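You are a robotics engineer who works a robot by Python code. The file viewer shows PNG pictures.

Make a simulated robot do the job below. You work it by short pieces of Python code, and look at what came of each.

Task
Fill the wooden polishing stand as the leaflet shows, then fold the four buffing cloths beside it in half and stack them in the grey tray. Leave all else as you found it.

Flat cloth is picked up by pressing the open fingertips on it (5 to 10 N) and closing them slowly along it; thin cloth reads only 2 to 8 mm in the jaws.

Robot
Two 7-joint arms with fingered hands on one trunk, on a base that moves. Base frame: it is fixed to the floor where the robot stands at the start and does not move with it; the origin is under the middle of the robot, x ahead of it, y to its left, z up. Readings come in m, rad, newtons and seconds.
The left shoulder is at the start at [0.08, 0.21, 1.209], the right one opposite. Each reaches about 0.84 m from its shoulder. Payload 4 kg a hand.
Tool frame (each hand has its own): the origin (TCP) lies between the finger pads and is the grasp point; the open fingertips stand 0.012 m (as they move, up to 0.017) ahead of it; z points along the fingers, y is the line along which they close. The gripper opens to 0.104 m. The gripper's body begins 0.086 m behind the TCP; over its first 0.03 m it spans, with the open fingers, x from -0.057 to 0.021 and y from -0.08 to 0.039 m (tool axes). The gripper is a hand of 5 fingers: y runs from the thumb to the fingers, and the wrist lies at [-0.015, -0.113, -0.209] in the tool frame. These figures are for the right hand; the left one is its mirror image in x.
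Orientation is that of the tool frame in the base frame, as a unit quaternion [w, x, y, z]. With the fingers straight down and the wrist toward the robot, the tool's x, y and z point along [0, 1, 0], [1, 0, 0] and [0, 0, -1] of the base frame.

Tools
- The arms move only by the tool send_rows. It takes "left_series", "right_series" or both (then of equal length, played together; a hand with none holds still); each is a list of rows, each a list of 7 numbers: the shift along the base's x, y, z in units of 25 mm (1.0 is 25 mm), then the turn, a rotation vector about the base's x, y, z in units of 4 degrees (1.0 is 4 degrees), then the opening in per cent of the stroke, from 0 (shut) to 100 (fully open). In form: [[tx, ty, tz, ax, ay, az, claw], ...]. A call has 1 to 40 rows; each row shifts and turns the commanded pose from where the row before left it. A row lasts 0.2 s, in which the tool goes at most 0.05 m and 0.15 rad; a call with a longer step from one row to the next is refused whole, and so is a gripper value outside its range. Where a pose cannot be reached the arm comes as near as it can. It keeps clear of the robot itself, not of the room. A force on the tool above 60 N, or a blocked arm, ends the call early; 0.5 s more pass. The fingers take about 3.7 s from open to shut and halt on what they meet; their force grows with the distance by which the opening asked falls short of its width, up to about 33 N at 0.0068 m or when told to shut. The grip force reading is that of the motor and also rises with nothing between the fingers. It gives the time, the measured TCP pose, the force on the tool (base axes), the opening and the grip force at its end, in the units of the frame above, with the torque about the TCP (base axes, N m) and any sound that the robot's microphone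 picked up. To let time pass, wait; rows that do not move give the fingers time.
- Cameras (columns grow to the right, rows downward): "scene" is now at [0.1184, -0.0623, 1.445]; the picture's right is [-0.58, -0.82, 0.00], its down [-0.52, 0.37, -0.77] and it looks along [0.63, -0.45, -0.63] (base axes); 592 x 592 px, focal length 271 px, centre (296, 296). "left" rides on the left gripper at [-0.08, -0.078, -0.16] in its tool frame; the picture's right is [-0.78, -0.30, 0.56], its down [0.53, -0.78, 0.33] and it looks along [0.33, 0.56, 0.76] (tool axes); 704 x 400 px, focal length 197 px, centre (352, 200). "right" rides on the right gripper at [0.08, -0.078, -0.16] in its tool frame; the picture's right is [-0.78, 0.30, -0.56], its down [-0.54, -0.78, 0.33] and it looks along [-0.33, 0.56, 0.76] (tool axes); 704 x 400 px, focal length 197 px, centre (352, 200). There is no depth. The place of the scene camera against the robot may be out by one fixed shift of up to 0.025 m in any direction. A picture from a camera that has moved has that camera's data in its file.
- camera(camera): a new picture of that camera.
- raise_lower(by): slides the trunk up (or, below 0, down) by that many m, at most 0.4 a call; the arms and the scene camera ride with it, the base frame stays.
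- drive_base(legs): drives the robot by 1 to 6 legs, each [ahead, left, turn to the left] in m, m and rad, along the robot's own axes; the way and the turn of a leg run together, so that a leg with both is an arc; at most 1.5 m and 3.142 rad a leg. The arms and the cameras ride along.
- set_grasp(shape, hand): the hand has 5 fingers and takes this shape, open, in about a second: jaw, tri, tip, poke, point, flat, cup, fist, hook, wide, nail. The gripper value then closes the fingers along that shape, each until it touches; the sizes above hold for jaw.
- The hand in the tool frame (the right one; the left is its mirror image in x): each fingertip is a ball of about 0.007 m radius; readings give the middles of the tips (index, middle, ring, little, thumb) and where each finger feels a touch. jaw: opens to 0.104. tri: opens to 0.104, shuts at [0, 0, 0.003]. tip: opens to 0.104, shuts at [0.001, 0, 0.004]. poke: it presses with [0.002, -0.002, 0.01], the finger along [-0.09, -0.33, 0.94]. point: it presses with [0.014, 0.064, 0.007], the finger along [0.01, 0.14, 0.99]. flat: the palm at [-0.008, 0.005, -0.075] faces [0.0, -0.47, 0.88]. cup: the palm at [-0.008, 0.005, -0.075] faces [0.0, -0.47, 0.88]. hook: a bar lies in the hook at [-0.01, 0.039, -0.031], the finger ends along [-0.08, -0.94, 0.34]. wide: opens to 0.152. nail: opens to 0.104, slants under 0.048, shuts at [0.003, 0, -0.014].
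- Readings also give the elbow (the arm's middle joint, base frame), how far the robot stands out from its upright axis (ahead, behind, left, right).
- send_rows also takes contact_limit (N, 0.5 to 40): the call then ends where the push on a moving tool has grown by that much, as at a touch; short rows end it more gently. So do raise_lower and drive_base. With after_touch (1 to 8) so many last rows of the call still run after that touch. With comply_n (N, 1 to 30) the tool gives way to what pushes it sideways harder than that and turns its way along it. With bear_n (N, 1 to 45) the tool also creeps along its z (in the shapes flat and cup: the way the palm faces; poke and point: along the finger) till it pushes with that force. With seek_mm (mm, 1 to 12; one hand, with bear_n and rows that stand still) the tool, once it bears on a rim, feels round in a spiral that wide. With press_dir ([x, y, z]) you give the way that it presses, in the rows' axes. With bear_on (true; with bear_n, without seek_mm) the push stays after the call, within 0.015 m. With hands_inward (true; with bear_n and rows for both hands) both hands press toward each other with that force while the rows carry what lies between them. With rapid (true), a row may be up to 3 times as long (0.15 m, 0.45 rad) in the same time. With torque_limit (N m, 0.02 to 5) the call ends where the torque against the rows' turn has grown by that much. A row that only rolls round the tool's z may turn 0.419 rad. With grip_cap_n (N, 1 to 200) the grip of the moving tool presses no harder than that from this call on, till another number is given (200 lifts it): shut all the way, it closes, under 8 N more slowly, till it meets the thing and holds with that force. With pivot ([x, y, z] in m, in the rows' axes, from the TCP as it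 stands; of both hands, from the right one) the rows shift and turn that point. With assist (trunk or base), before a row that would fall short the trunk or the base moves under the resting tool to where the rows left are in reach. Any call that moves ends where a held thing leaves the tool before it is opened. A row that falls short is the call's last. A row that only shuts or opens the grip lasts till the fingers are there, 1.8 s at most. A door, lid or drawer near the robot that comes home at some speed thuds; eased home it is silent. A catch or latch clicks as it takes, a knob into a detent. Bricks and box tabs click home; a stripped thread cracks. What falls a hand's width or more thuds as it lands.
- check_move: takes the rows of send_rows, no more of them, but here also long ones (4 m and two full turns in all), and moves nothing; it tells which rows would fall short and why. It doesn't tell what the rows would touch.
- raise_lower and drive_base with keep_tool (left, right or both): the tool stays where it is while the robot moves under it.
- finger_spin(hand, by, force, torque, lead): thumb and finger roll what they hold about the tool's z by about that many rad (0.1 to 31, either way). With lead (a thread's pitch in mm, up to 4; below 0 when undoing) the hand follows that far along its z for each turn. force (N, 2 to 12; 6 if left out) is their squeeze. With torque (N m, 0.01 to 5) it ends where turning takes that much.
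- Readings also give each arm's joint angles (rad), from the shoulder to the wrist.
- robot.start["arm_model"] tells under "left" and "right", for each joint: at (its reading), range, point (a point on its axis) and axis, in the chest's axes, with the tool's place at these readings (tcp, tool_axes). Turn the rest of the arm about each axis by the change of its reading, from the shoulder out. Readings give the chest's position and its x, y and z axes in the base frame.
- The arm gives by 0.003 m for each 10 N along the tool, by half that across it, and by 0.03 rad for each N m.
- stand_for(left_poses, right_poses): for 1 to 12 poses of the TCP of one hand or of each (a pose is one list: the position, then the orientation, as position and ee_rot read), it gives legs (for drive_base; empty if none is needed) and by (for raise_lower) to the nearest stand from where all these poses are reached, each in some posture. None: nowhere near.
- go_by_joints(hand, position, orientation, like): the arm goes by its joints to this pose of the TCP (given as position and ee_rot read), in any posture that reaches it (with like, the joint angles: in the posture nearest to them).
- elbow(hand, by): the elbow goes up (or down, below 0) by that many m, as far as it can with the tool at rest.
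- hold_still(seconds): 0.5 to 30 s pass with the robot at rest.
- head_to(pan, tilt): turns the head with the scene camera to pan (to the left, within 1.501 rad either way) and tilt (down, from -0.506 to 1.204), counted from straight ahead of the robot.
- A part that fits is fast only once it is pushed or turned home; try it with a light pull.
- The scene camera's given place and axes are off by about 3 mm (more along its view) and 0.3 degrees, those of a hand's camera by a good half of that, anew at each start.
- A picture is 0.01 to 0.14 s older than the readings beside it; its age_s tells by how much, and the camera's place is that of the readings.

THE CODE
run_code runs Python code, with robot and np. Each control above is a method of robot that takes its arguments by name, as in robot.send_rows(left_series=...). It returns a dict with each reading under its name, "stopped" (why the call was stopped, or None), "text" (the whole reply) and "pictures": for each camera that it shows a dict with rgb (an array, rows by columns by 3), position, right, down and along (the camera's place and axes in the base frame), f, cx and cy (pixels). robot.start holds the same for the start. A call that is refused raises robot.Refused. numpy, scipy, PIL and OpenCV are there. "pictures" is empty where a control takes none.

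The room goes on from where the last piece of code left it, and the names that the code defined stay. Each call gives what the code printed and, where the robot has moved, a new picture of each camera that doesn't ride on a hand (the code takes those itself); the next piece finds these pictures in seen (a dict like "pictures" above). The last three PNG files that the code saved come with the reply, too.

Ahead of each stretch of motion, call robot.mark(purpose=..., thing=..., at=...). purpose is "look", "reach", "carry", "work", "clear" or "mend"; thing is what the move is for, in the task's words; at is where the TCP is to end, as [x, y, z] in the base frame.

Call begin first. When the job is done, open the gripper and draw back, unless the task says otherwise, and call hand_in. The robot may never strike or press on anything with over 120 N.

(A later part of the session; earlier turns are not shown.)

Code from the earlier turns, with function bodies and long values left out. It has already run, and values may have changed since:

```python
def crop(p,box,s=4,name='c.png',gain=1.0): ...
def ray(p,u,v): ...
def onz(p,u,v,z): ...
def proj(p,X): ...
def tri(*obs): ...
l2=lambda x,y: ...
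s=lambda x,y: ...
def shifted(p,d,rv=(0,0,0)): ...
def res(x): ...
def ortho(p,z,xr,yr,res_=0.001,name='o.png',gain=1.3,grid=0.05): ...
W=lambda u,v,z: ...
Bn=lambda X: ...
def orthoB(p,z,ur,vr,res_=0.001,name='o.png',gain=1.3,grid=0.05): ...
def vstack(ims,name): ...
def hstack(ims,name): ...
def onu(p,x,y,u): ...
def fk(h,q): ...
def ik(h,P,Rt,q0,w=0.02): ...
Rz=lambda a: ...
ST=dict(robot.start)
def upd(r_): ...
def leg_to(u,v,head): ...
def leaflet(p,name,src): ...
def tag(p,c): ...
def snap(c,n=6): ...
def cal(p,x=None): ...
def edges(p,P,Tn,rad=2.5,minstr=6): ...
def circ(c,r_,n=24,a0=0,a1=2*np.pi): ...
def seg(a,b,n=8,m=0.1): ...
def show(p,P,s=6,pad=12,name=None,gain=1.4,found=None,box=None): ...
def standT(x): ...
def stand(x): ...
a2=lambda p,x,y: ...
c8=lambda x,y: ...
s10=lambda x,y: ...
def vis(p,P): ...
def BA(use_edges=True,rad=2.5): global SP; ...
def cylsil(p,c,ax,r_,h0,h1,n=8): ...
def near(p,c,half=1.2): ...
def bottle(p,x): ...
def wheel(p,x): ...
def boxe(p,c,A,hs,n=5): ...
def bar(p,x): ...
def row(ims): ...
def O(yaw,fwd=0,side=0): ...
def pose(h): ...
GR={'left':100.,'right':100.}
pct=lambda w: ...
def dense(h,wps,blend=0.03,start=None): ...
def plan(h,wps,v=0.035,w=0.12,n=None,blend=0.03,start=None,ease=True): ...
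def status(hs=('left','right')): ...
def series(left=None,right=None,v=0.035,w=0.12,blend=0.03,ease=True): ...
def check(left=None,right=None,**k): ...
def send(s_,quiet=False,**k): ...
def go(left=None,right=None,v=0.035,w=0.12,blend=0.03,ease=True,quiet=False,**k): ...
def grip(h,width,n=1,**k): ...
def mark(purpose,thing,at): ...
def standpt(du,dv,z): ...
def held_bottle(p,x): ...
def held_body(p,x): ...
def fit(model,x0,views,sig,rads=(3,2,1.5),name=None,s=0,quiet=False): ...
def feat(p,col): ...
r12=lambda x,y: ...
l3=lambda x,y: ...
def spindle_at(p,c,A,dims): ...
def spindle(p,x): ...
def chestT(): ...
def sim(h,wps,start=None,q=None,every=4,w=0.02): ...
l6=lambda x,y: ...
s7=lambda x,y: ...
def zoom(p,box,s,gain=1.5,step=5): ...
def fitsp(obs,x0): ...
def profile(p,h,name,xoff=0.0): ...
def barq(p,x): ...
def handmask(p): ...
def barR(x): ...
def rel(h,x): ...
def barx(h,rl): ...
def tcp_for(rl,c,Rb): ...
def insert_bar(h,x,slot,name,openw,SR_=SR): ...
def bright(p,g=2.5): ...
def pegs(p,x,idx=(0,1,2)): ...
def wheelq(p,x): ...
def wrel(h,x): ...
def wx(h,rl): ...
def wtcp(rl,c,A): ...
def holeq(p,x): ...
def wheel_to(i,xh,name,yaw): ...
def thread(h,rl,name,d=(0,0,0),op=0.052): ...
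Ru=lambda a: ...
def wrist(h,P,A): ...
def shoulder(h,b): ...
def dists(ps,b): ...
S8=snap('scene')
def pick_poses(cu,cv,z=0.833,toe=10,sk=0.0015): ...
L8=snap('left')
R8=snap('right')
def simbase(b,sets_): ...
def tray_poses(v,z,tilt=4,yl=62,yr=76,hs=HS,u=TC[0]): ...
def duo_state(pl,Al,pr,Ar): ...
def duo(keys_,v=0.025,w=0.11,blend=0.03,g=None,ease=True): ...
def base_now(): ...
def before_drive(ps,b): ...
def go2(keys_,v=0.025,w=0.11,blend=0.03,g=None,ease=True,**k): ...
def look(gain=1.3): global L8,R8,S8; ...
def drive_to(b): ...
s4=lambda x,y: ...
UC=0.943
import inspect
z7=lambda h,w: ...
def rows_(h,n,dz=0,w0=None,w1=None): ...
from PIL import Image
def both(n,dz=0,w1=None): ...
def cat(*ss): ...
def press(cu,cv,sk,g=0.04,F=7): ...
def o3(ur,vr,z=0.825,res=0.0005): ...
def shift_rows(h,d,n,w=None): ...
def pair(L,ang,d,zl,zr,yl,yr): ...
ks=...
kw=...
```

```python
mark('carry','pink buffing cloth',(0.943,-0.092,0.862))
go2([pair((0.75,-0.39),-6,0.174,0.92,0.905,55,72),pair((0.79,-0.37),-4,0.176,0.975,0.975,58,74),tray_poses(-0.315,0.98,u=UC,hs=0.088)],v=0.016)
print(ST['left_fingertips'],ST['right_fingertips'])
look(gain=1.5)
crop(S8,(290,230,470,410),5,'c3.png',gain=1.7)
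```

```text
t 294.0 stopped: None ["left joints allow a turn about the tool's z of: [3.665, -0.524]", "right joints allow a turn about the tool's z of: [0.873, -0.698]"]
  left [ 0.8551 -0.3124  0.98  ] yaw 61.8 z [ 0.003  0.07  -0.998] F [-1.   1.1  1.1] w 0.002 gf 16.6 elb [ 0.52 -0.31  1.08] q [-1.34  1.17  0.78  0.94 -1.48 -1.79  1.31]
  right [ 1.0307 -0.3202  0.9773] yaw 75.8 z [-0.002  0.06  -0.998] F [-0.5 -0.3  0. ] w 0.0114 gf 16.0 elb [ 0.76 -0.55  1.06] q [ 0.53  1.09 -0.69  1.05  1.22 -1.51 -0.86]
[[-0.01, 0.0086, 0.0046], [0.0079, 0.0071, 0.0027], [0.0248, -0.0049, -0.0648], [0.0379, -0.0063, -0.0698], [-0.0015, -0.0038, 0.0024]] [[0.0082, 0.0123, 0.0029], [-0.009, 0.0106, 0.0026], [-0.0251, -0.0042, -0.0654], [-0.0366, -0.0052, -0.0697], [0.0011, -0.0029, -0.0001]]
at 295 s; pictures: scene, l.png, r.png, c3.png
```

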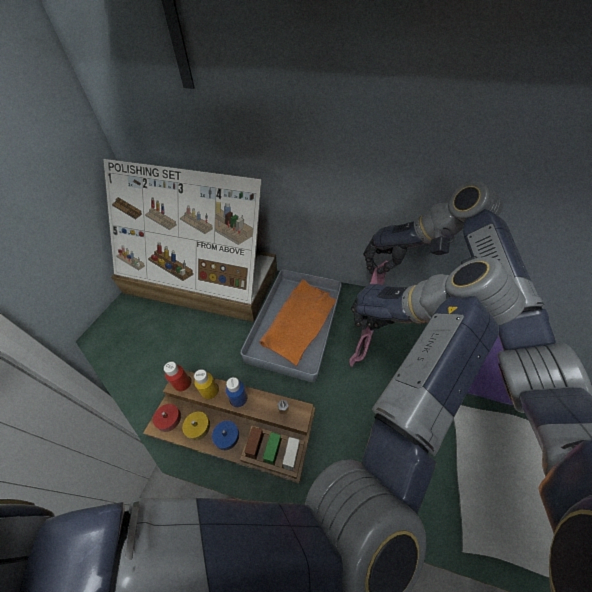

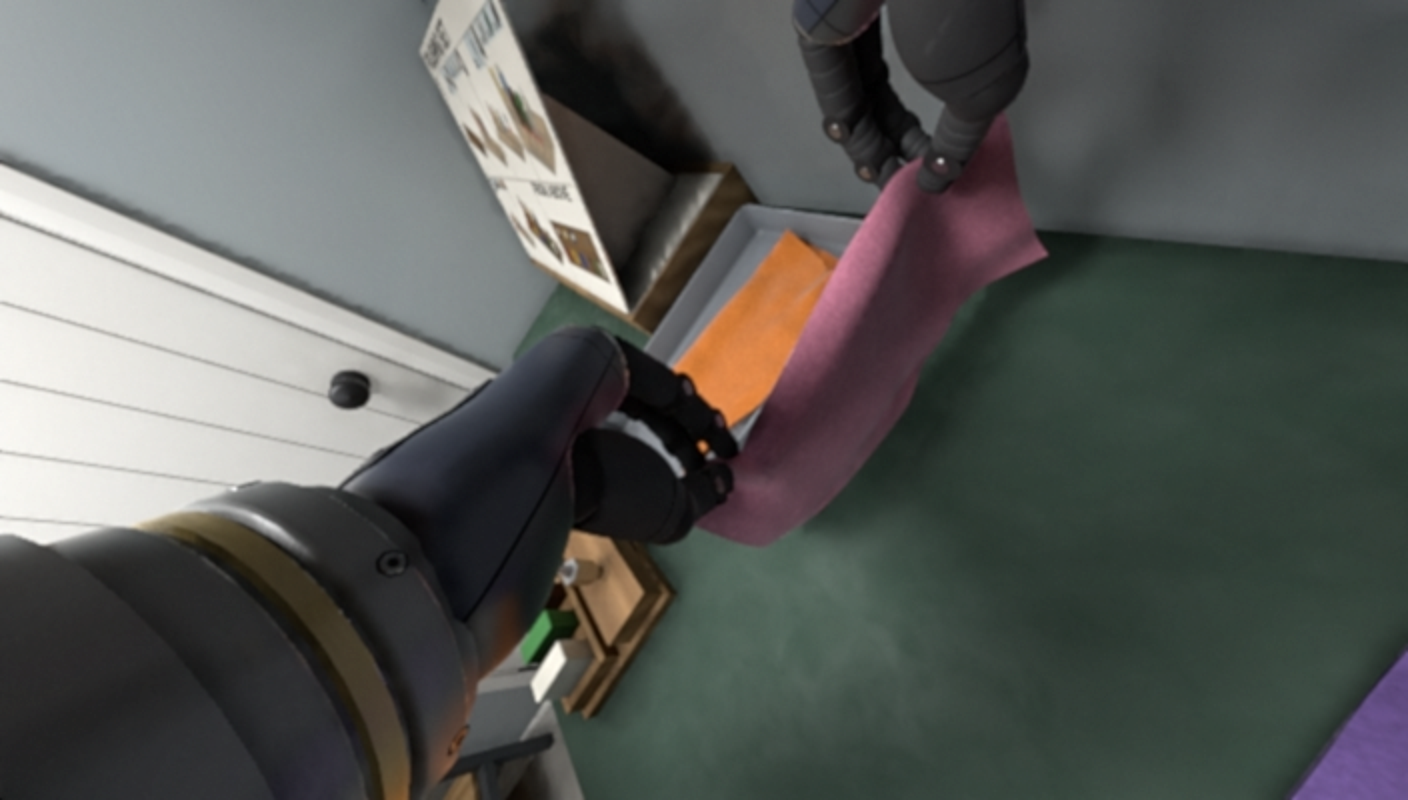

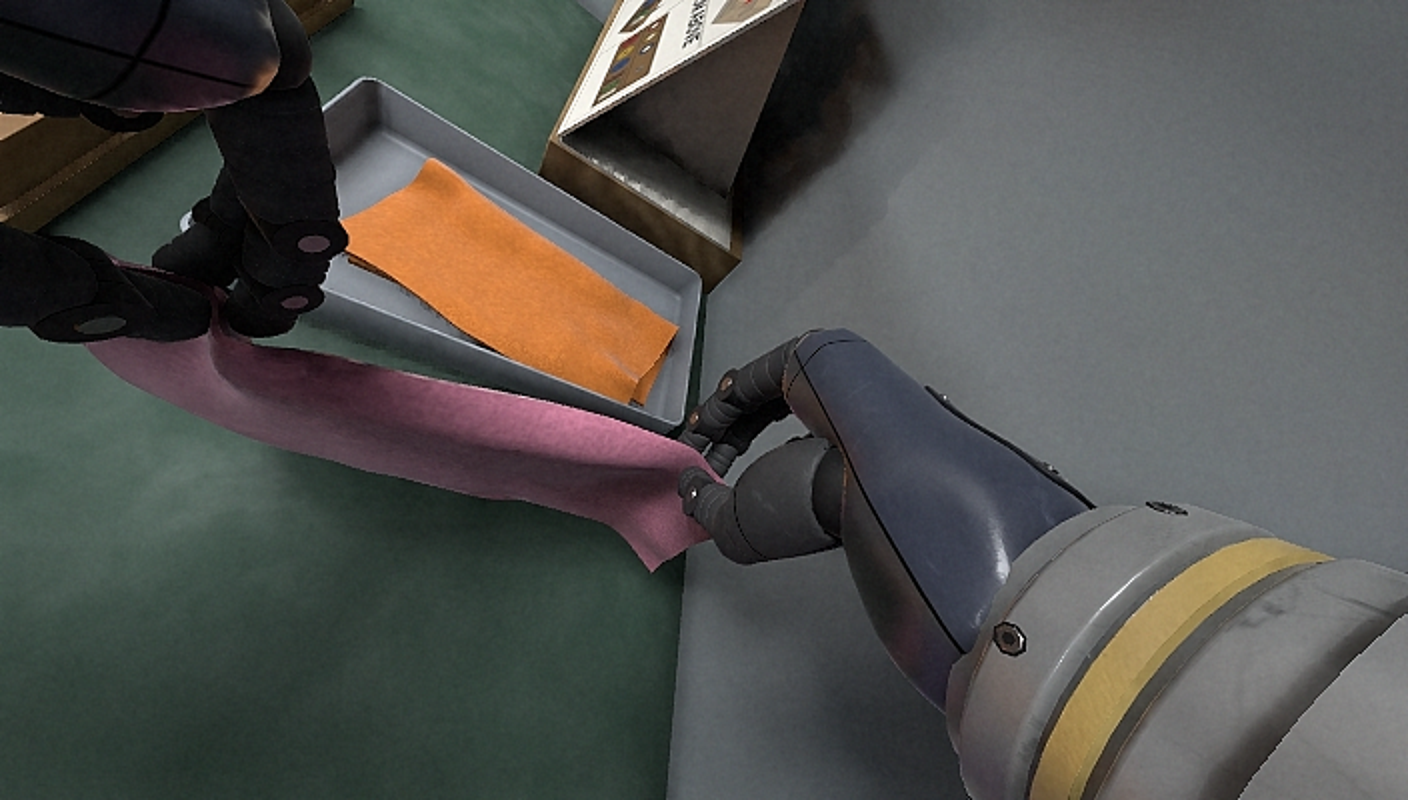

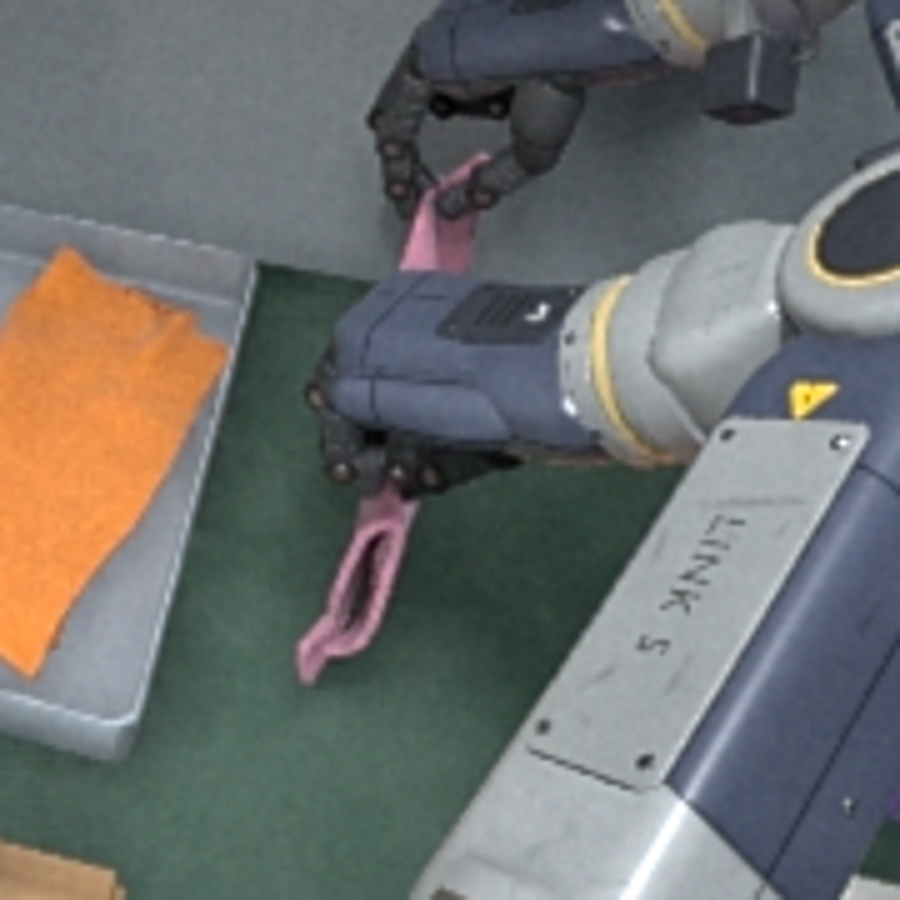

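```python
UC=0.938
TP=lambda v,z:tray_poses(v,z,u=UC,hs=0.088)
go2([TP(-0.25,0.965),TP(-0.19,0.912),TP(-0.13,0.878),TP(-0.105,0.868)],v=0.013)
look(gain=1.4)
o3((0.76,1.11),(-0.27,-0.02),z=0.838,res=0.0004)
```

```text
t 299.8 stopped: None ["left joints allow a turn about the tool's z of: [2.618, -1.92]", "right joints allow a turn about the tool's z of: [1.222, -0.349]"]
  left [ 0.8505 -0.102   0.8677] yaw 62.2 z [-0.002  0.068 -0.998] F [ 0.7 -2.3  1.7] w 0.002 gf 15.9 elb [ 0.5  -0.23  0.98] q [-1.26  0.72  0.99  1.45 -1.22 -1.48  0.98]
  right [ 1.0262 -0.1078  0.8681] yaw 76.2 z [-0.     0.076 -0.997] F [-0.7 -3.1  0.4] w 0.0088 gf 15.7 elb [ 0.77 -0.42  1.06] q [ 0.01  1.1  -0.72  0.58  1.16 -1.05 -0.86]
at 300 s; pictures: scene, l.png, r.png, o3.png
```

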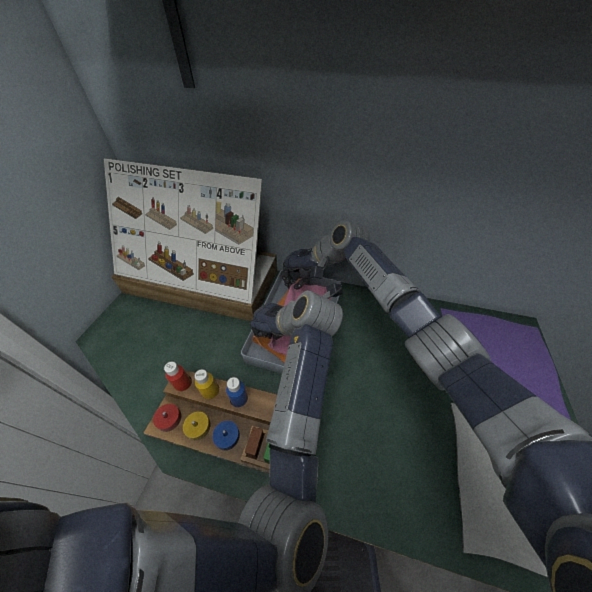

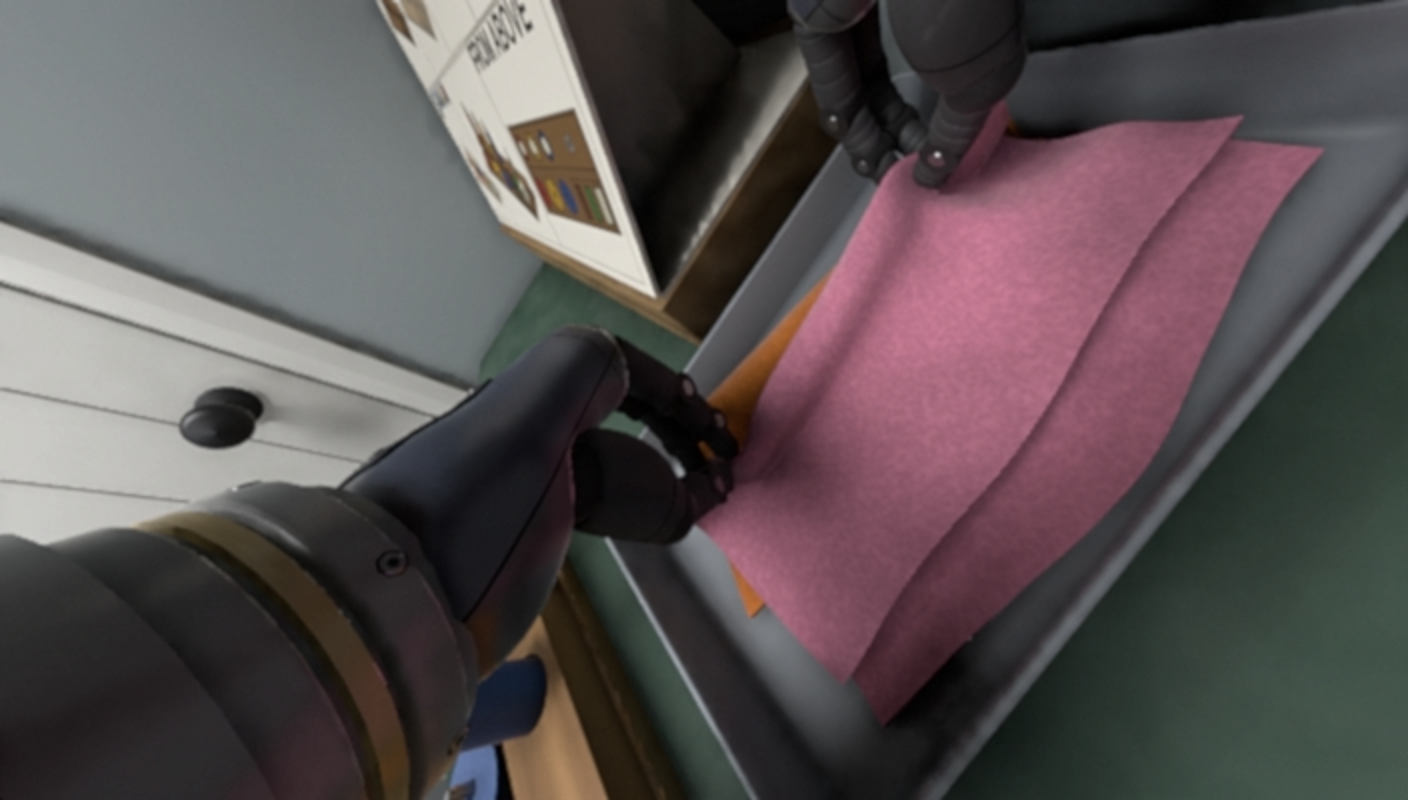

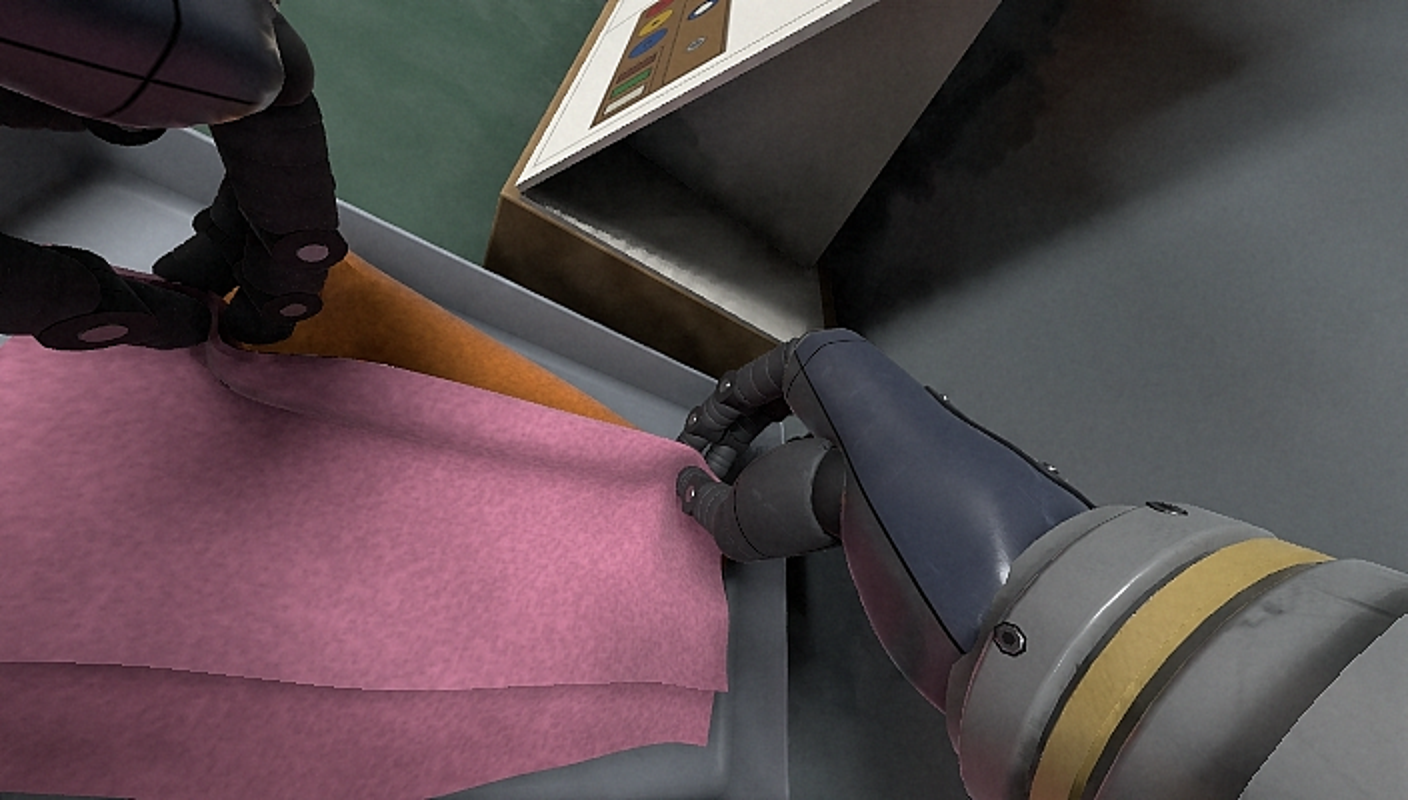

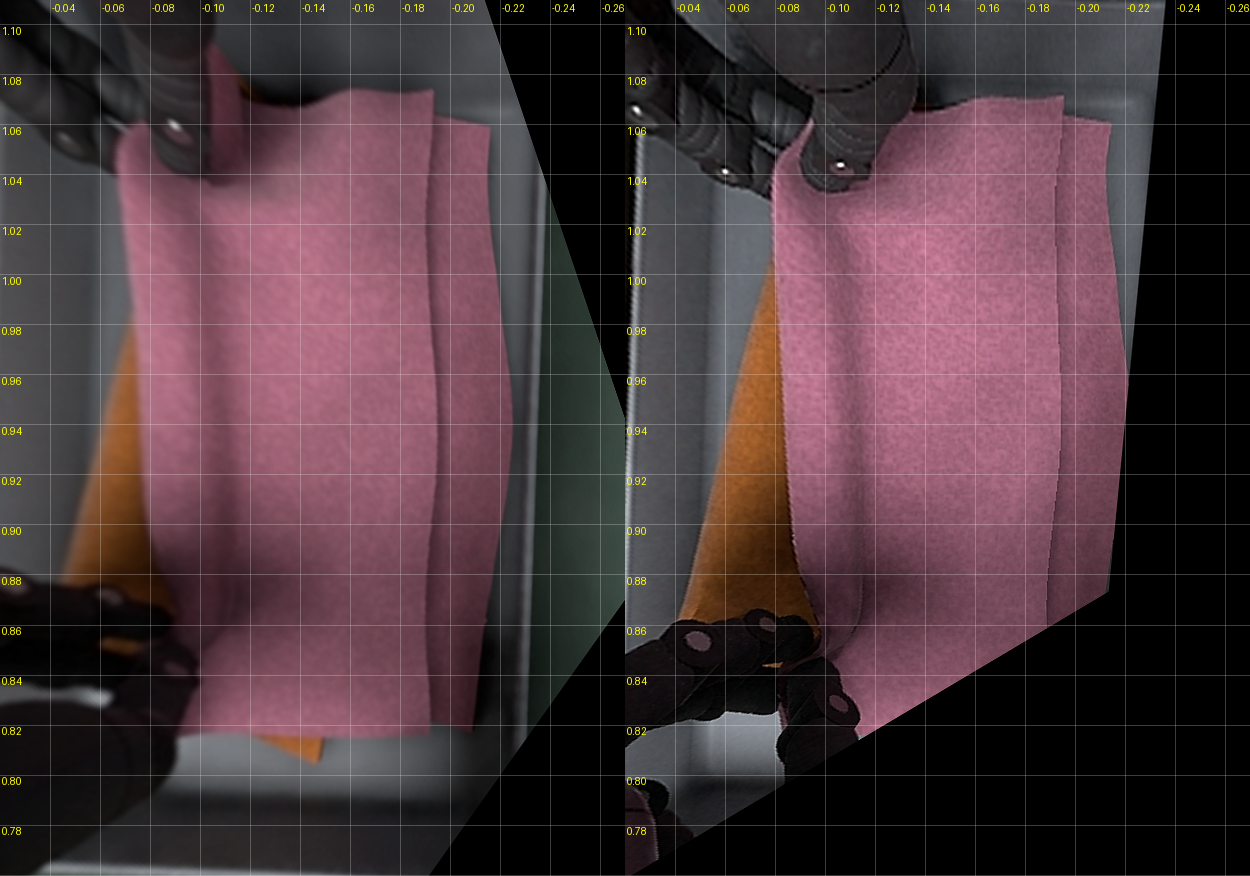

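```python
mark('clear','pink buffing cloth',(0.93,-0.16,0.95))
r=send({'left_series':z7('left',0.03)*1,'right_series':z7('right',0.03)*1})
GR['left']=GR['right']=pct(0.03)
go2([TP(-0.108,0.90),tray_poses(-0.16,0.95,u=0.93)],v=0.018)
look(gain=1.4)
o3((0.76,1.11),(-0.27,-0.02),z=0.842,res=0.0004)
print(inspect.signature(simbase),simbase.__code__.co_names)
```

```text
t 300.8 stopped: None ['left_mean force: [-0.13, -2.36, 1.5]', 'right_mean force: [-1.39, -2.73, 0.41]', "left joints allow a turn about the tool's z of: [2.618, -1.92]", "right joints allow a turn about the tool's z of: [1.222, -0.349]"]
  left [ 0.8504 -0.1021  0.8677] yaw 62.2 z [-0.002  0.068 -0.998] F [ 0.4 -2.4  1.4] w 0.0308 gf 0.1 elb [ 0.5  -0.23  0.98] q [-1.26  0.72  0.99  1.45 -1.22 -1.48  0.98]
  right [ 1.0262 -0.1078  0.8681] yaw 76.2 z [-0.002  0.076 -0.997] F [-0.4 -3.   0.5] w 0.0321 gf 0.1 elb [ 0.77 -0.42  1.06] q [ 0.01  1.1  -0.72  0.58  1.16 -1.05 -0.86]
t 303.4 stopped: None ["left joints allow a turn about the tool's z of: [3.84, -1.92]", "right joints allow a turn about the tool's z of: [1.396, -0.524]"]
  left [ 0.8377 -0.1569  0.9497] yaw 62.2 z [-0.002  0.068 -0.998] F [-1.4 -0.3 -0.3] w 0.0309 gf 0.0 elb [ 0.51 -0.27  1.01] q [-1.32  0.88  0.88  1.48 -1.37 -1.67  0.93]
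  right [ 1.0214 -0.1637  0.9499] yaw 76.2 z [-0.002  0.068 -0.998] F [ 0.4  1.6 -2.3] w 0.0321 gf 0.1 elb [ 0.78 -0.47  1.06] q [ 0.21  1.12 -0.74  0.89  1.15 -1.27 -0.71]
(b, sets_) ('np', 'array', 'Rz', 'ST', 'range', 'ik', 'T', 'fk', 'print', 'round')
at 303 s; pictures: scene, l.png, r.png, o3.png
```

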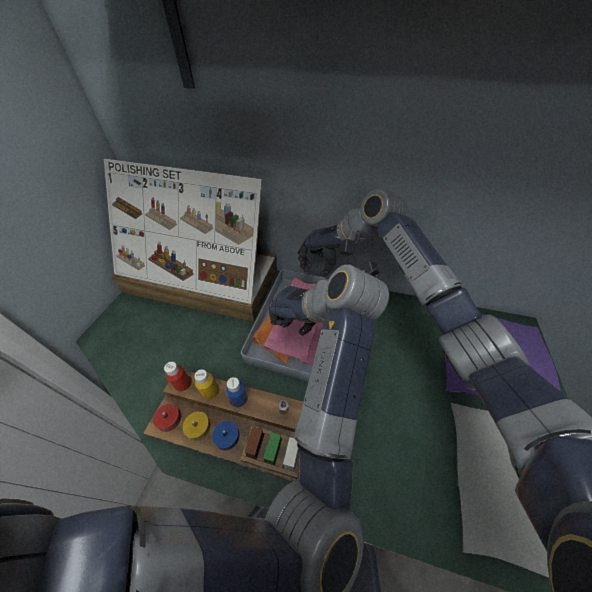

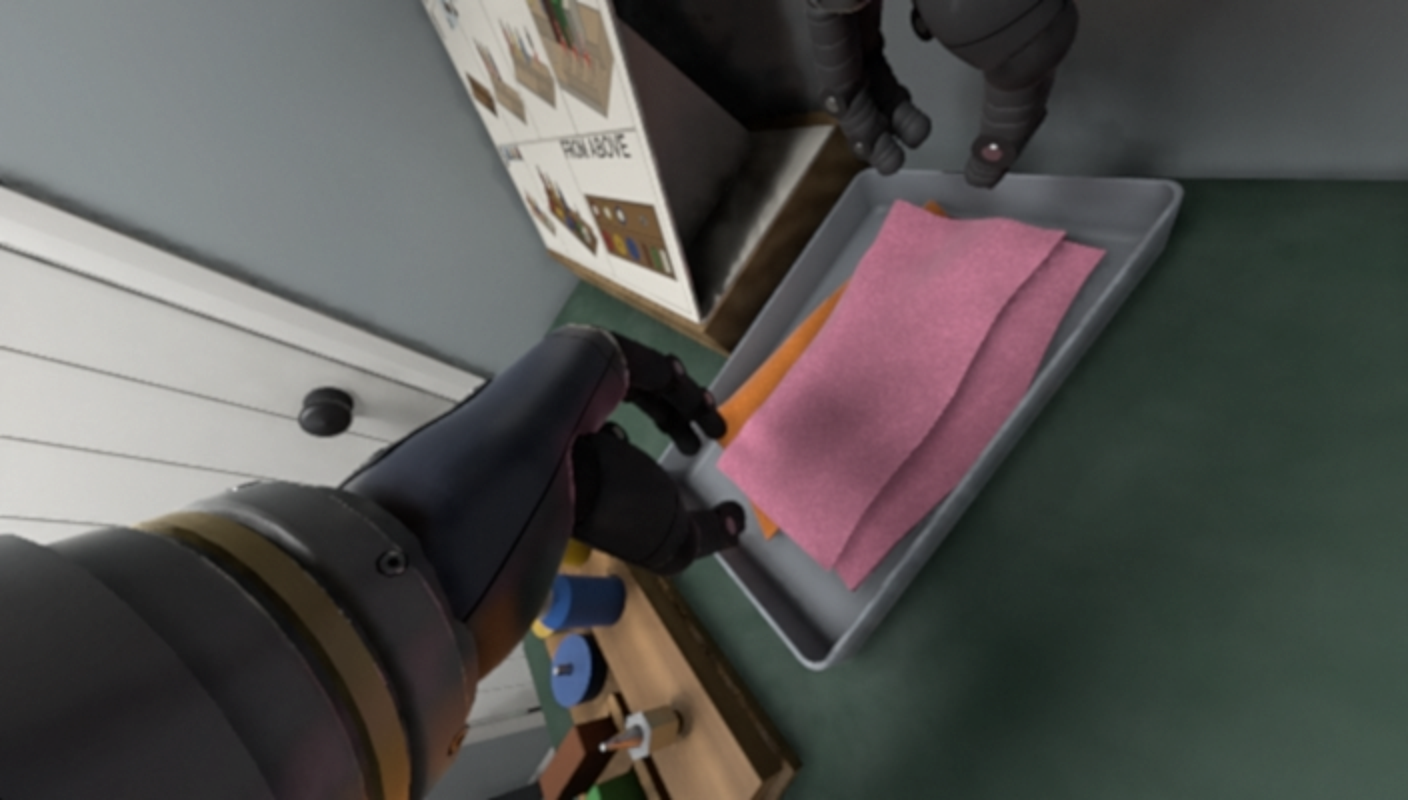

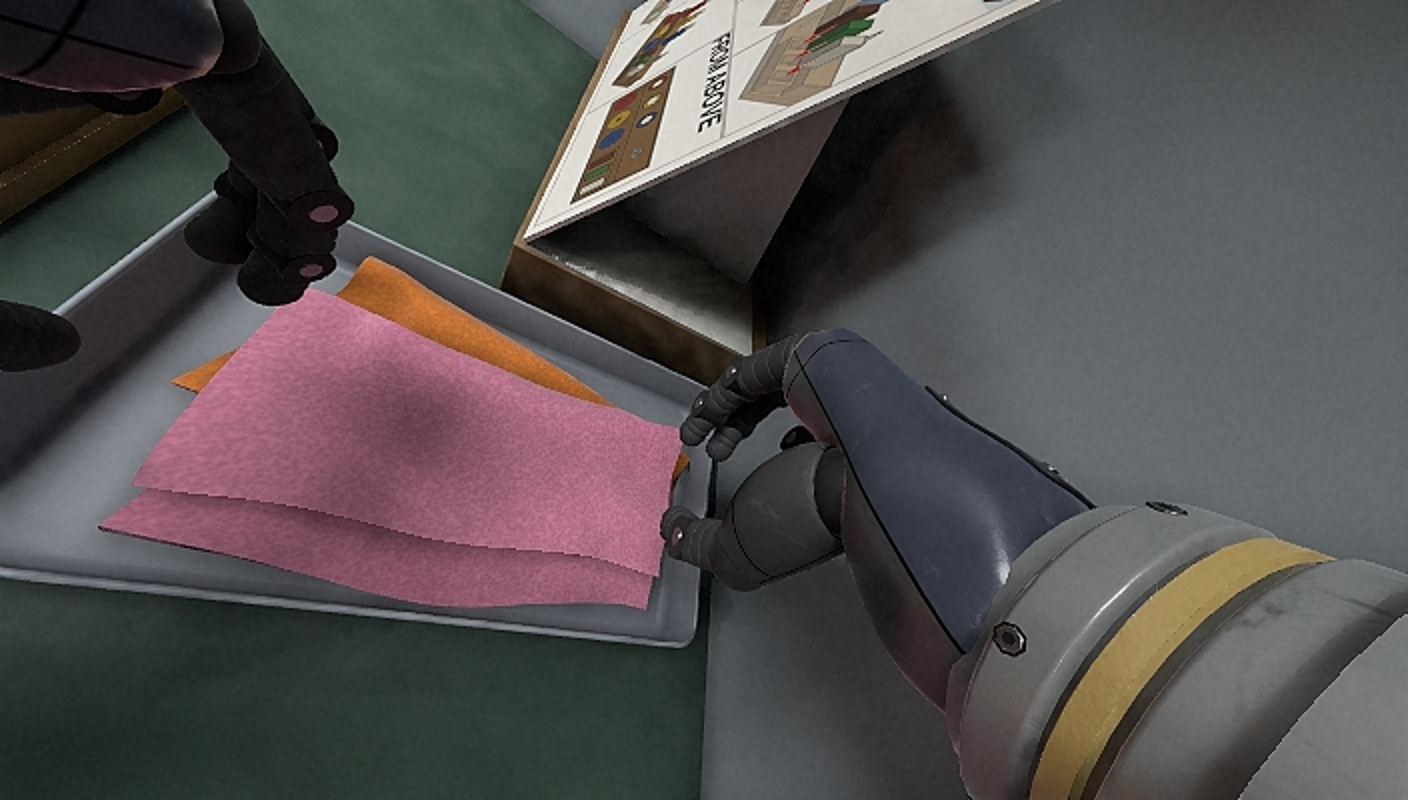

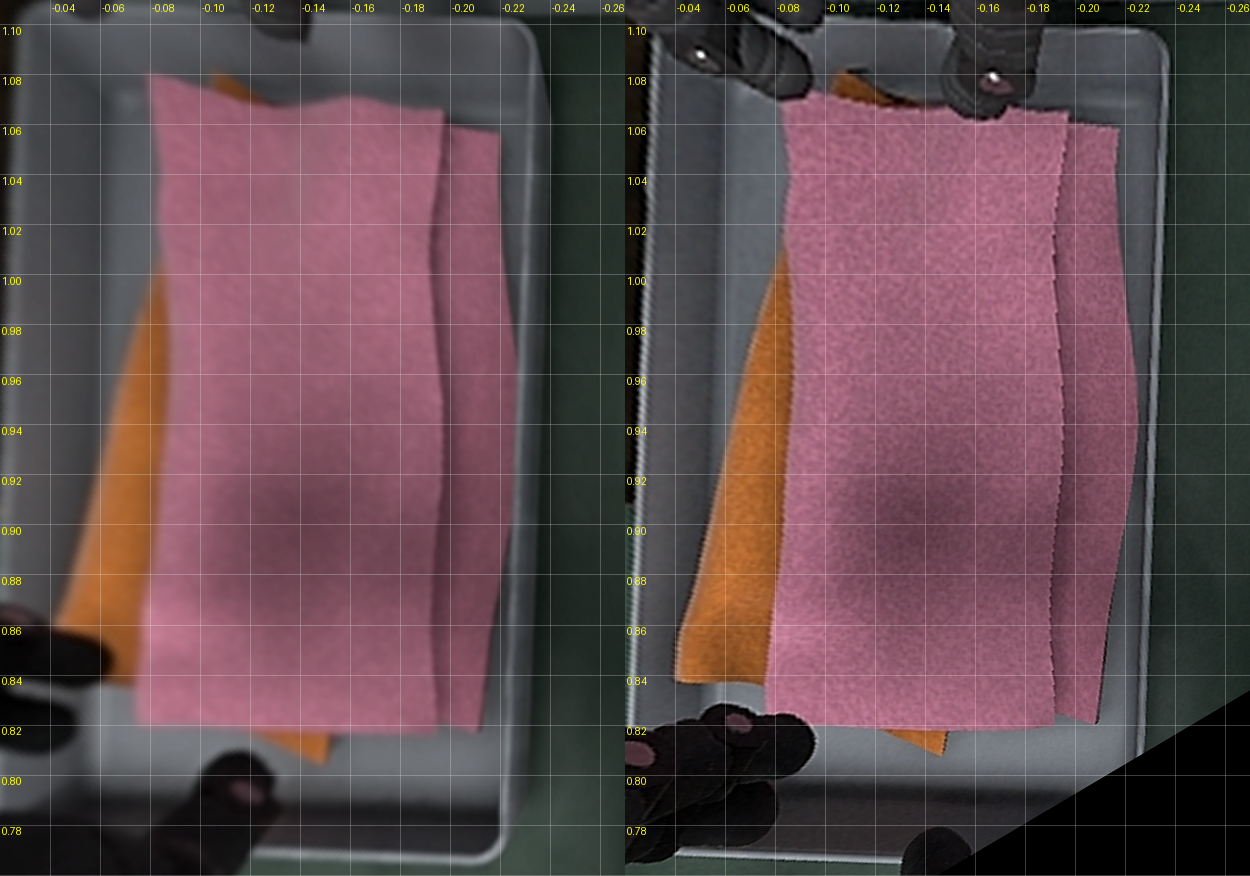

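```python
for n,(l,r_) in dict(top_near=((832,570),(133,486)),bot_near=((853,590),(99,527)),top_far=((1065,232),(658,576)),bot_far=((1106,251),(646,608))).items():
    P,e=tri(a2(L8,*l),a2(R8,*r_)); print(n,Bn(P),e)
def pick2(cu,cv,z,sk=0.0,hs=0.092,yl=-16,yr=2):
    return {'left':(np.array([cu+sk,cv+hs,z]),O(yl)),'right':(np.array([cu-sk,cv-hs,z]),O(yr))}
print('purple')
for b in ((0.37,-0.36,-10,0),(0.36,-0.40,-10,0),(0.36,-0.33,-20,0),(0.38,-0.45,0,0),(0.38,-0.5,15,0)):
    print(b); simbase(b,[pick2(0.963,-0.652,0.834),pick2(0.963,-0.652,0.98)])
print('white')
for b in ((0.30,-0.33,-30,0),(0.28,-0.40,-15,0),(0.25,-0.45,0,0),(0.36,-0.33,-35,0),(0.22,-0.5,15,0)):
    print(b); simbase(b,[pick2(0.683,-0.651,0.834),pick2(0.683,-0.651,0.98)])
```

```text
top_near [ 0.8201 -0.1951  0.8474] [[-0.9, -0.1], [0.7, 1.3]]
bot_near [ 0.8197 -0.2109  0.8473] [[-0.6, -0.1], [0.5, 0.8]]
top_far [ 1.0575 -0.1991  0.8531] [[0.6, -0.3], [-0.2, -0.4]]
bot_far [ 1.0593 -0.2177  0.838 ] [[0.6, -0.2], [-0.2, -0.3]]
purple
(0.37, -0.36, -10, 0)
left [ 0.963 -0.56   0.834] q [-0.9   0.99  0.9   0.79 -0.87 -0.92  0.25] err 0.000 0.00 elb [ 0.59 -0.39  1.03] wr [ 0.86 -0.51  1.04]
left [ 0.963 -0.56   0.98 ] q [-0.94  1.2   0.86  0.97 -0.91 -1.23  0.12] err 0.000 0.00 elb [ 0.59 -0.42  1.09] wr [ 0.86 -0.51  1.19]
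right [ 0.963 -0.744  0.834] q [ 0.56  0.82 -0.71  1.02  0.63 -1.05 -0.21] err 0.000 0.00 elb [ 0.56 -0.73  0.99] wr [ 0.85 -0.76  1.04]
right [ 0.963 -0.744  0.98 ] q [ 0.57  1.04 -0.66  1.18  0.69 -1.38 -0.09] err 0.000 0.00 elb [ 0.59 -0.76  1.04] wr [ 0.85 -0.76  1.19]
(0.36, -0.4, -10, 0)
left [ 0.963 -0.56   0.834] q [-0.88  0.93  0.9   0.92 -0.75 -0.96  0.12] err 0.000 0.00 elb [ 0.58 -0.41  1.02] wr [ 0.86 -0.51  1.04]
left [ 0.963 -0.56   0.98 ] q [-0.9   1.14  0.84  1.08 -0.82 -1.28  0.02] err 0.000 0.00 elb [ 0.59 -0.45  1.07] wr [ 0.86 -0.51  1.19]
right [ 0.963 -0.744  0.834] q [ 0.49  0.8  -0.72  1.04  0.56 -1.05 -0.1 ] err 0.000 0.00 elb [ 0.55 -0.76  0.99] wr [ 0.85 -0.76  1.04]
right [ 0.963 -0.744  0.98 ] q [ 0.49  1.03 -0.66  1.2   0.63 -1.39 -0.01] err 0.000 0.00 elb [ 0.59 -0.78  1.04] wr [ 0.85 -0.76  1.19]
(0.36, -0.33, -20, 0)
left [ 0.963 -0.56   0.834] q [-0.8   0.96  0.92  0.87 -0.87 -0.95  0.27] err 0.000 0.00 elb [ 0.59 -0.38  1.03] wr [ 0.86 -0.51  1.04]
left [ 0.963 -0.56   0.98 ] q [-0.83  1.17  0.87  1.03 -0.92 -1.25  0.14] err 0.000 0.00 elb [ 0.6  -0.41  1.08] wr [ 0.86 -0.51  1.19]
right [ 0.963 -0.744  0.834] q [ 0.29  1.03 -0.79  0.64  0.84 -0.9  -0.31] err 0.000 0.00 elb [ 0.55 -0.71  1.04] wr [ 0.85 -0.76  1.04]
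right [ 0.963 -0.744  0.98 ] q [ 0.34  1.22 -0.76  0.84  0.85 -1.21 -0.17] err 0.000 0.00 elb [ 0.57 -0.74  1.09] wr [ 0.85 -0.76  1.19]
(0.38, -0.45, 0, 0)
left [ 0.963 -0.56   0.834] q [-0.99  0.89  0.87  0.96 -0.66 -0.98  0.03] err 0.000 0.00 elb [ 0.57 -0.44  1.01] wr [ 0.86 -0.51  1.04]
left [ 0.963 -0.56   0.98 ] q [-1.    1.11  0.81  1.12 -0.74 -1.31 -0.06] err 0.000 0.00 elb [ 0.59 -0.47  1.06] wr [ 0.86 -0.51  1.19]
right [ 0.963 -0.744  0.834] q [ 0.66  0.56 -0.6   1.37  0.37 -1.19 -0.08] err 0.000 0.00 elb [ 0.57 -0.76  0.95] wr [ 0.85 -0.76  1.04]
right [ 0.963 -0.744  0.98 ] q [ 0.62  0.83 -0.53  1.52  0.47 -1.57  0.03] err 0.000 0.00 elb [ 0.62 -0.79  0.99] wr [ 0.85 -0.76  1.19]
(0.38, -0.5, 15, 0)
left [ 0.963 -0.56   0.834] q [-1.05  0.99  0.87  0.76 -0.66 -0.9  -0.07] err 0.000 0.00 elb [ 0.56 -0.46  1.03] wr [ 0.86 -0.51  1.04]
left [ 0.963 -0.56   0.98 ] q [-1.08  1.2   0.83  0.94 -0.72 -1.23 -0.13] err 0.000 0.00 elb [ 0.58 -0.49  1.09] wr [ 0.86 -0.51  1.19]
right [ 0.963 -0.744  0.834] q [ 0.8   0.34 -0.39  1.61  0.24 -1.29 -0.16] err 0.000 0.00 elb [ 0.58 -0.73  0.92] wr [ 0.85 -0.76  1.04]
right [ 0.963 -0.744  0.98 ] q [ 0.75  0.66 -0.34  1.76  0.32 -1.73 -0.03] err 0.000 0.00 elb [ 0.66 -0.77  0.96] wr [ 0.85 -0.76  1.19]
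white
(0.3, -0.33, -30, 0)
left [ 0.683 -0.559  0.834] q [-1.47  0.46  0.98  1.63 -0.78 -1.36  0.65] err 0.000 0.00 elb [ 0.41 -0.29  0.93] wr [ 0.58 -0.51  1.04]
left [ 0.683 -0.559  0.98 ] q [-1.34  0.8   0.82  1.79 -0.99 -1.65  0.33] err 0.000 0.00 elb [ 0.4  -0.38  0.99] wr [ 0.58 -0.51  1.19]
right [ 0.683 -0.743  0.834] q [ 0.61  0.48 -0.73  1.51  0.57 -1.27 -0.39] err 0.000 0.00 elb [ 0.3  -0.67  0.94] wr [ 0.57 -0.76  1.04]
right [ 0.683 -0.743  0.98 ] q [ 0.54  0.78 -0.63  1.67  0.71 -1.63 -0.17] err 0.000 0.00 elb [ 0.35 -0.73  0.99] wr [ 0.57 -0.76  1.19]
(0.28, -0.4, -15, 0)
left [ 0.683 -0.559  0.834] q [-1.49  0.42  0.91  1.64 -0.65 -1.32  0.49] err 0.000 0.00 elb [ 0.37 -0.32  0.93] wr [ 0.58 -0.51  1.04]
left [ 0.683 -0.559  0.98 ] q [-1.37  0.76  0.76  1.8  -0.84 -1.65  0.2 ] err 0.000 0.00 elb [ 0.38 -0.41  0.98] wr [ 0.58 -0.51  1.19]
right [ 0.683 -0.743  0.834] q [ 0.65  0.2  -0.49  1.78  0.36 -1.36 -0.4 ] err 0.000 0.00 elb [ 0.32 -0.66  0.91] wr [ 0.57 -0.76  1.04]
right [ 0.683 -0.743  0.98 ] q [ 0.56  0.57 -0.42  1.95  0.49 -1.81 -0.15] err 0.000 0.00 elb [ 0.39 -0.73  0.95] wr [ 0.57 -0.76  1.19]
(0.25, -0.45, 0, 0)
left [ 0.683 -0.559  0.834] q [-1.43  0.51  0.84  1.52 -0.56 -1.23  0.27] err 0.000 0.00 elb [ 0.33 -0.37  0.94] wr [ 0.58 -0.51  1.04]
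left [ 0.683 -0.559  0.98 ] q [-1.35  0.82  0.73  1.67 -0.71 -1.59  0.06] err 0.000 0.00 elb [ 0.36 -0.45  0.99] wr [ 0.58 -0.51  1.19]
right [ 0.683 -0.743  0.834] q [ 0.69  0.05 -0.3   1.92  0.27 -1.37 -0.4 ] err 0.000 0.00 elb [ 0.32 -0.66  0.91] wr [ 0.57 -0.76  1.04]
right [ 0.683 -0.743  0.98 ] q [ 0.63  0.46 -0.26  2.1   0.37 -1.9  -0.16] err 0.000 0.00 elb [ 0.42 -0.73  0.93] wr [ 0.57 -0.76  1.19]
(0.36, -0.33, -35, 0)
left [ 0.683 -0.559  0.834] q [-1.64  0.32  0.95  1.75 -0.79 -1.52  0.86] err 0.000 0.00 elb [ 0.48 -0.26  0.92] wr [ 0.58 -0.51  1.04]
left [ 0.683 -0.559  0.98 ] q [-1.47  0.7   0.78  1.91 -1.06 -1.78  0.46] err 0.000 0.00 elb [ 0.44 -0.36  0.97] wr [ 0.58 -0.51  1.19]
right [ 0.683 -0.743  0.834] q [ 0.63  0.37 -0.71  1.64  0.56 -1.34 -0.49] err 0.000 0.00 elb [ 0.32 -0.64  0.92] wr [ 0.57 -0.76  1.04]
right [ 0.683 -0.743  0.98 ] q [ 0.53  0.7  -0.6   1.79  0.72 -1.71 -0.22] err 0.000 0.00 elb [ 0.37 -0.72  0.97] wr [ 0.57 -0.76  1.19]
(0.22, -0.5, 15, 0)
left [ 0.683 -0.559  0.834] q [-1.37  0.63  0.79  1.34 -0.47 -1.15  0.04] err 0.000 0.00 elb [ 0.3  -0.43  0.96] wr [ 0.58 -0.51  1.04]
left [ 0.683 -0.559  0.98 ] q [-1.33  0.9   0.7   1.49 -0.59 -1.51 -0.07] err 0.000 0.00 elb [ 0.34 -0.48  1.01] wr [ 0.58 -0.51  1.19]
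right [ 0.683 -0.743  0.834] q [ 0.77 -0.05 -0.15  2.01  0.23 -1.36 -0.37] err 0.000 0.00 elb [ 0.32 -0.67  0.91] wr [ 0.57 -0.76  1.04]
right [ 0.683 -0.743  0.98 ] q [ 0.73  0.39 -0.13  2.2   0.29 -1.96 -0.17] err 0.000 0.00 elb [ 0.43 -0.73  0.92] wr [ 0.57 -0.76  1.19]
at 303 s; pictures: none, as the robot has not moved
```

```python
mark('reach','purple buffing cloth',(0.963,-0.652,0.834))
drive_to((0.37,-0.36,-12))
print(base_now())
S8=snap('scene',1)
Image.fromarray(S8['rgb']).resize((1184,1184),Image.LANCZOS).save('s.png')
```

```text
t 305.6 stopped: None []
  left [ 0.8355 -0.4487  0.9497] yaw 35.4 z [ 0.03   0.064 -0.998] F [0.1 0.  0.1] w 0.0309 gf 0.1 elb [ 0.49 -0.4   1.01] q [-1.32  0.88  0.88  1.48 -1.37 -1.67  0.93]
  right [ 0.9966 -0.5374  0.9501] yaw 49.4 z [ 0.029  0.061 -0.998] F [-0.1  1.1 -1.5] w 0.0316 gf 0.0 elb [ 0.64 -0.7   1.06] q [ 0.21  1.12 -0.74  0.89  1.15 -1.27 -0.71]
base [  0.374  -0.357 -11.806]
(np.float64(0.37395666406068423), np.float64(-0.3572566911964065), np.float64(-11.806255992645818))
at 306 s; pictures: scene, s.png
```

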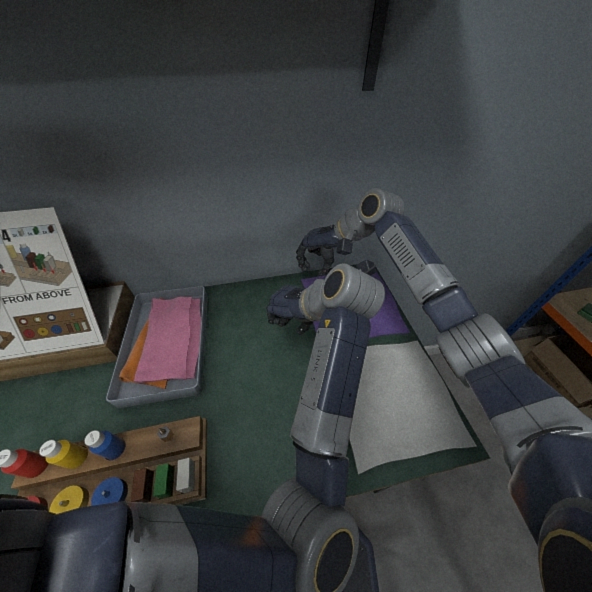

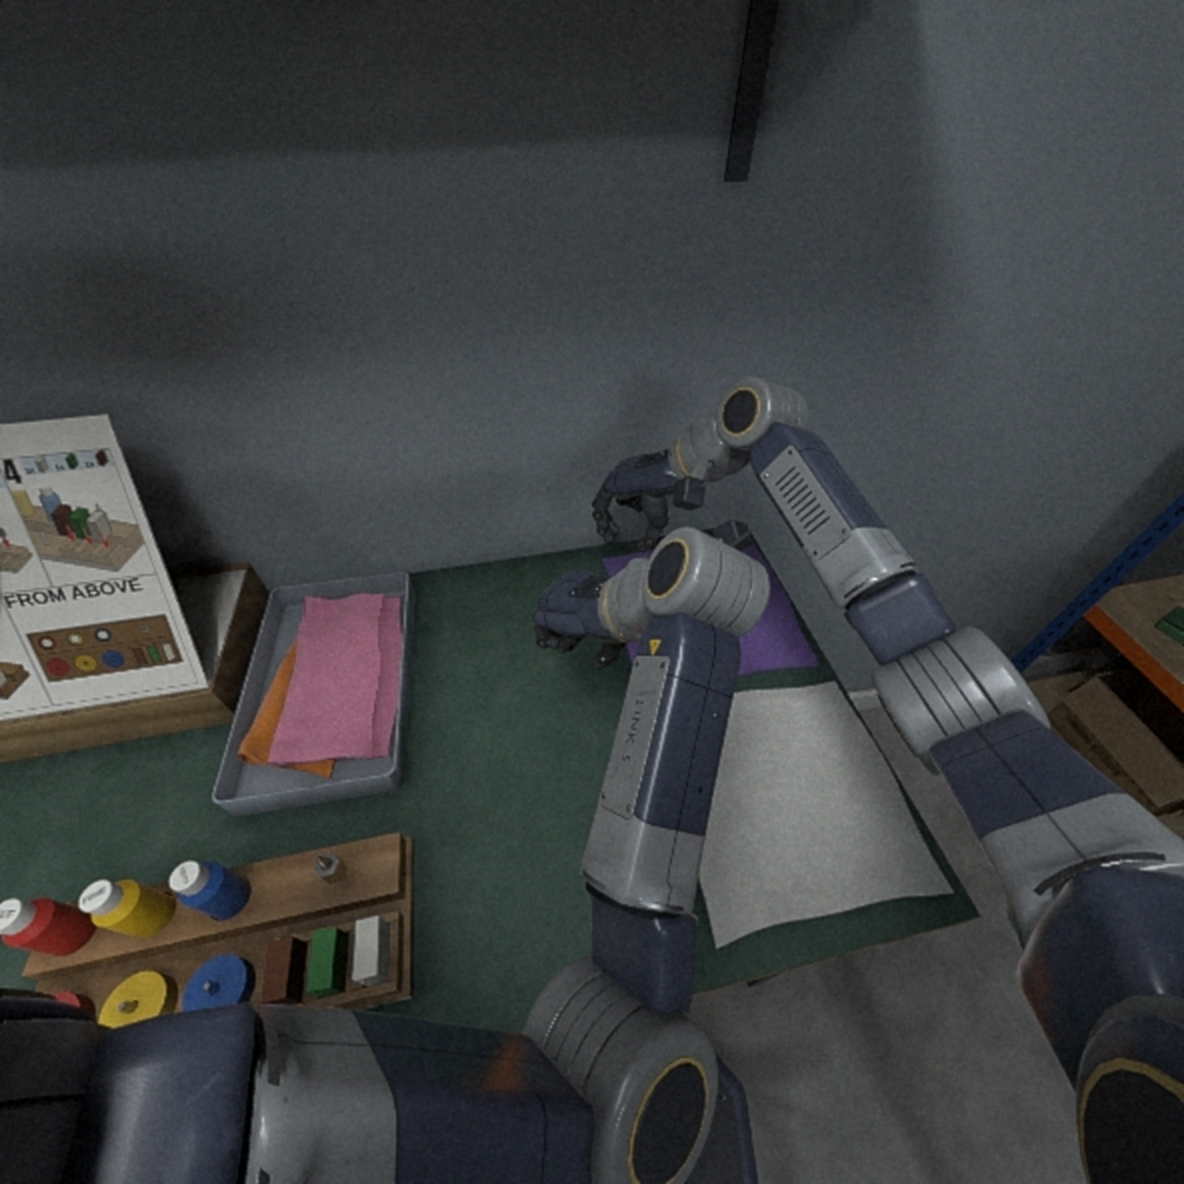

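```python
go2([pick2(0.965,-0.652,0.89)],g=0.048,v=0.03,w=0.12)
look(gain=1.5)
o3((0.80,1.12),(-0.81,-0.49))
```

```text
t 308.1 stopped: None ["left joints allow a turn about the tool's z of: [1.571, -1.047]", "right joints allow a turn about the tool's z of: [1.92, -1.047]"]
  left [ 0.9656 -0.5594  0.8906] yaw -15.7 z [-0.001 -0.001 -1.   ] F [-0.6 -0.9  0.9] w 0.0474 gf 0.0 elb [ 0.59 -0.4   1.04] q [-0.92  1.    0.86  1.   -0.81 -1.1   0.17]
  right [ 0.9647 -0.7436  0.8898] yaw 2.1 z [ 0.003  0.    -1.   ] F [ 1.1  2.6 -1.5] w 0.0483 gf 0.0 elb [ 0.56 -0.75  1.01] q [ 0.56  0.91 -0.77  1.12  0.67 -1.17 -0.11]
at 308 s; pictures: scene, l.png, r.png, o3.png
```

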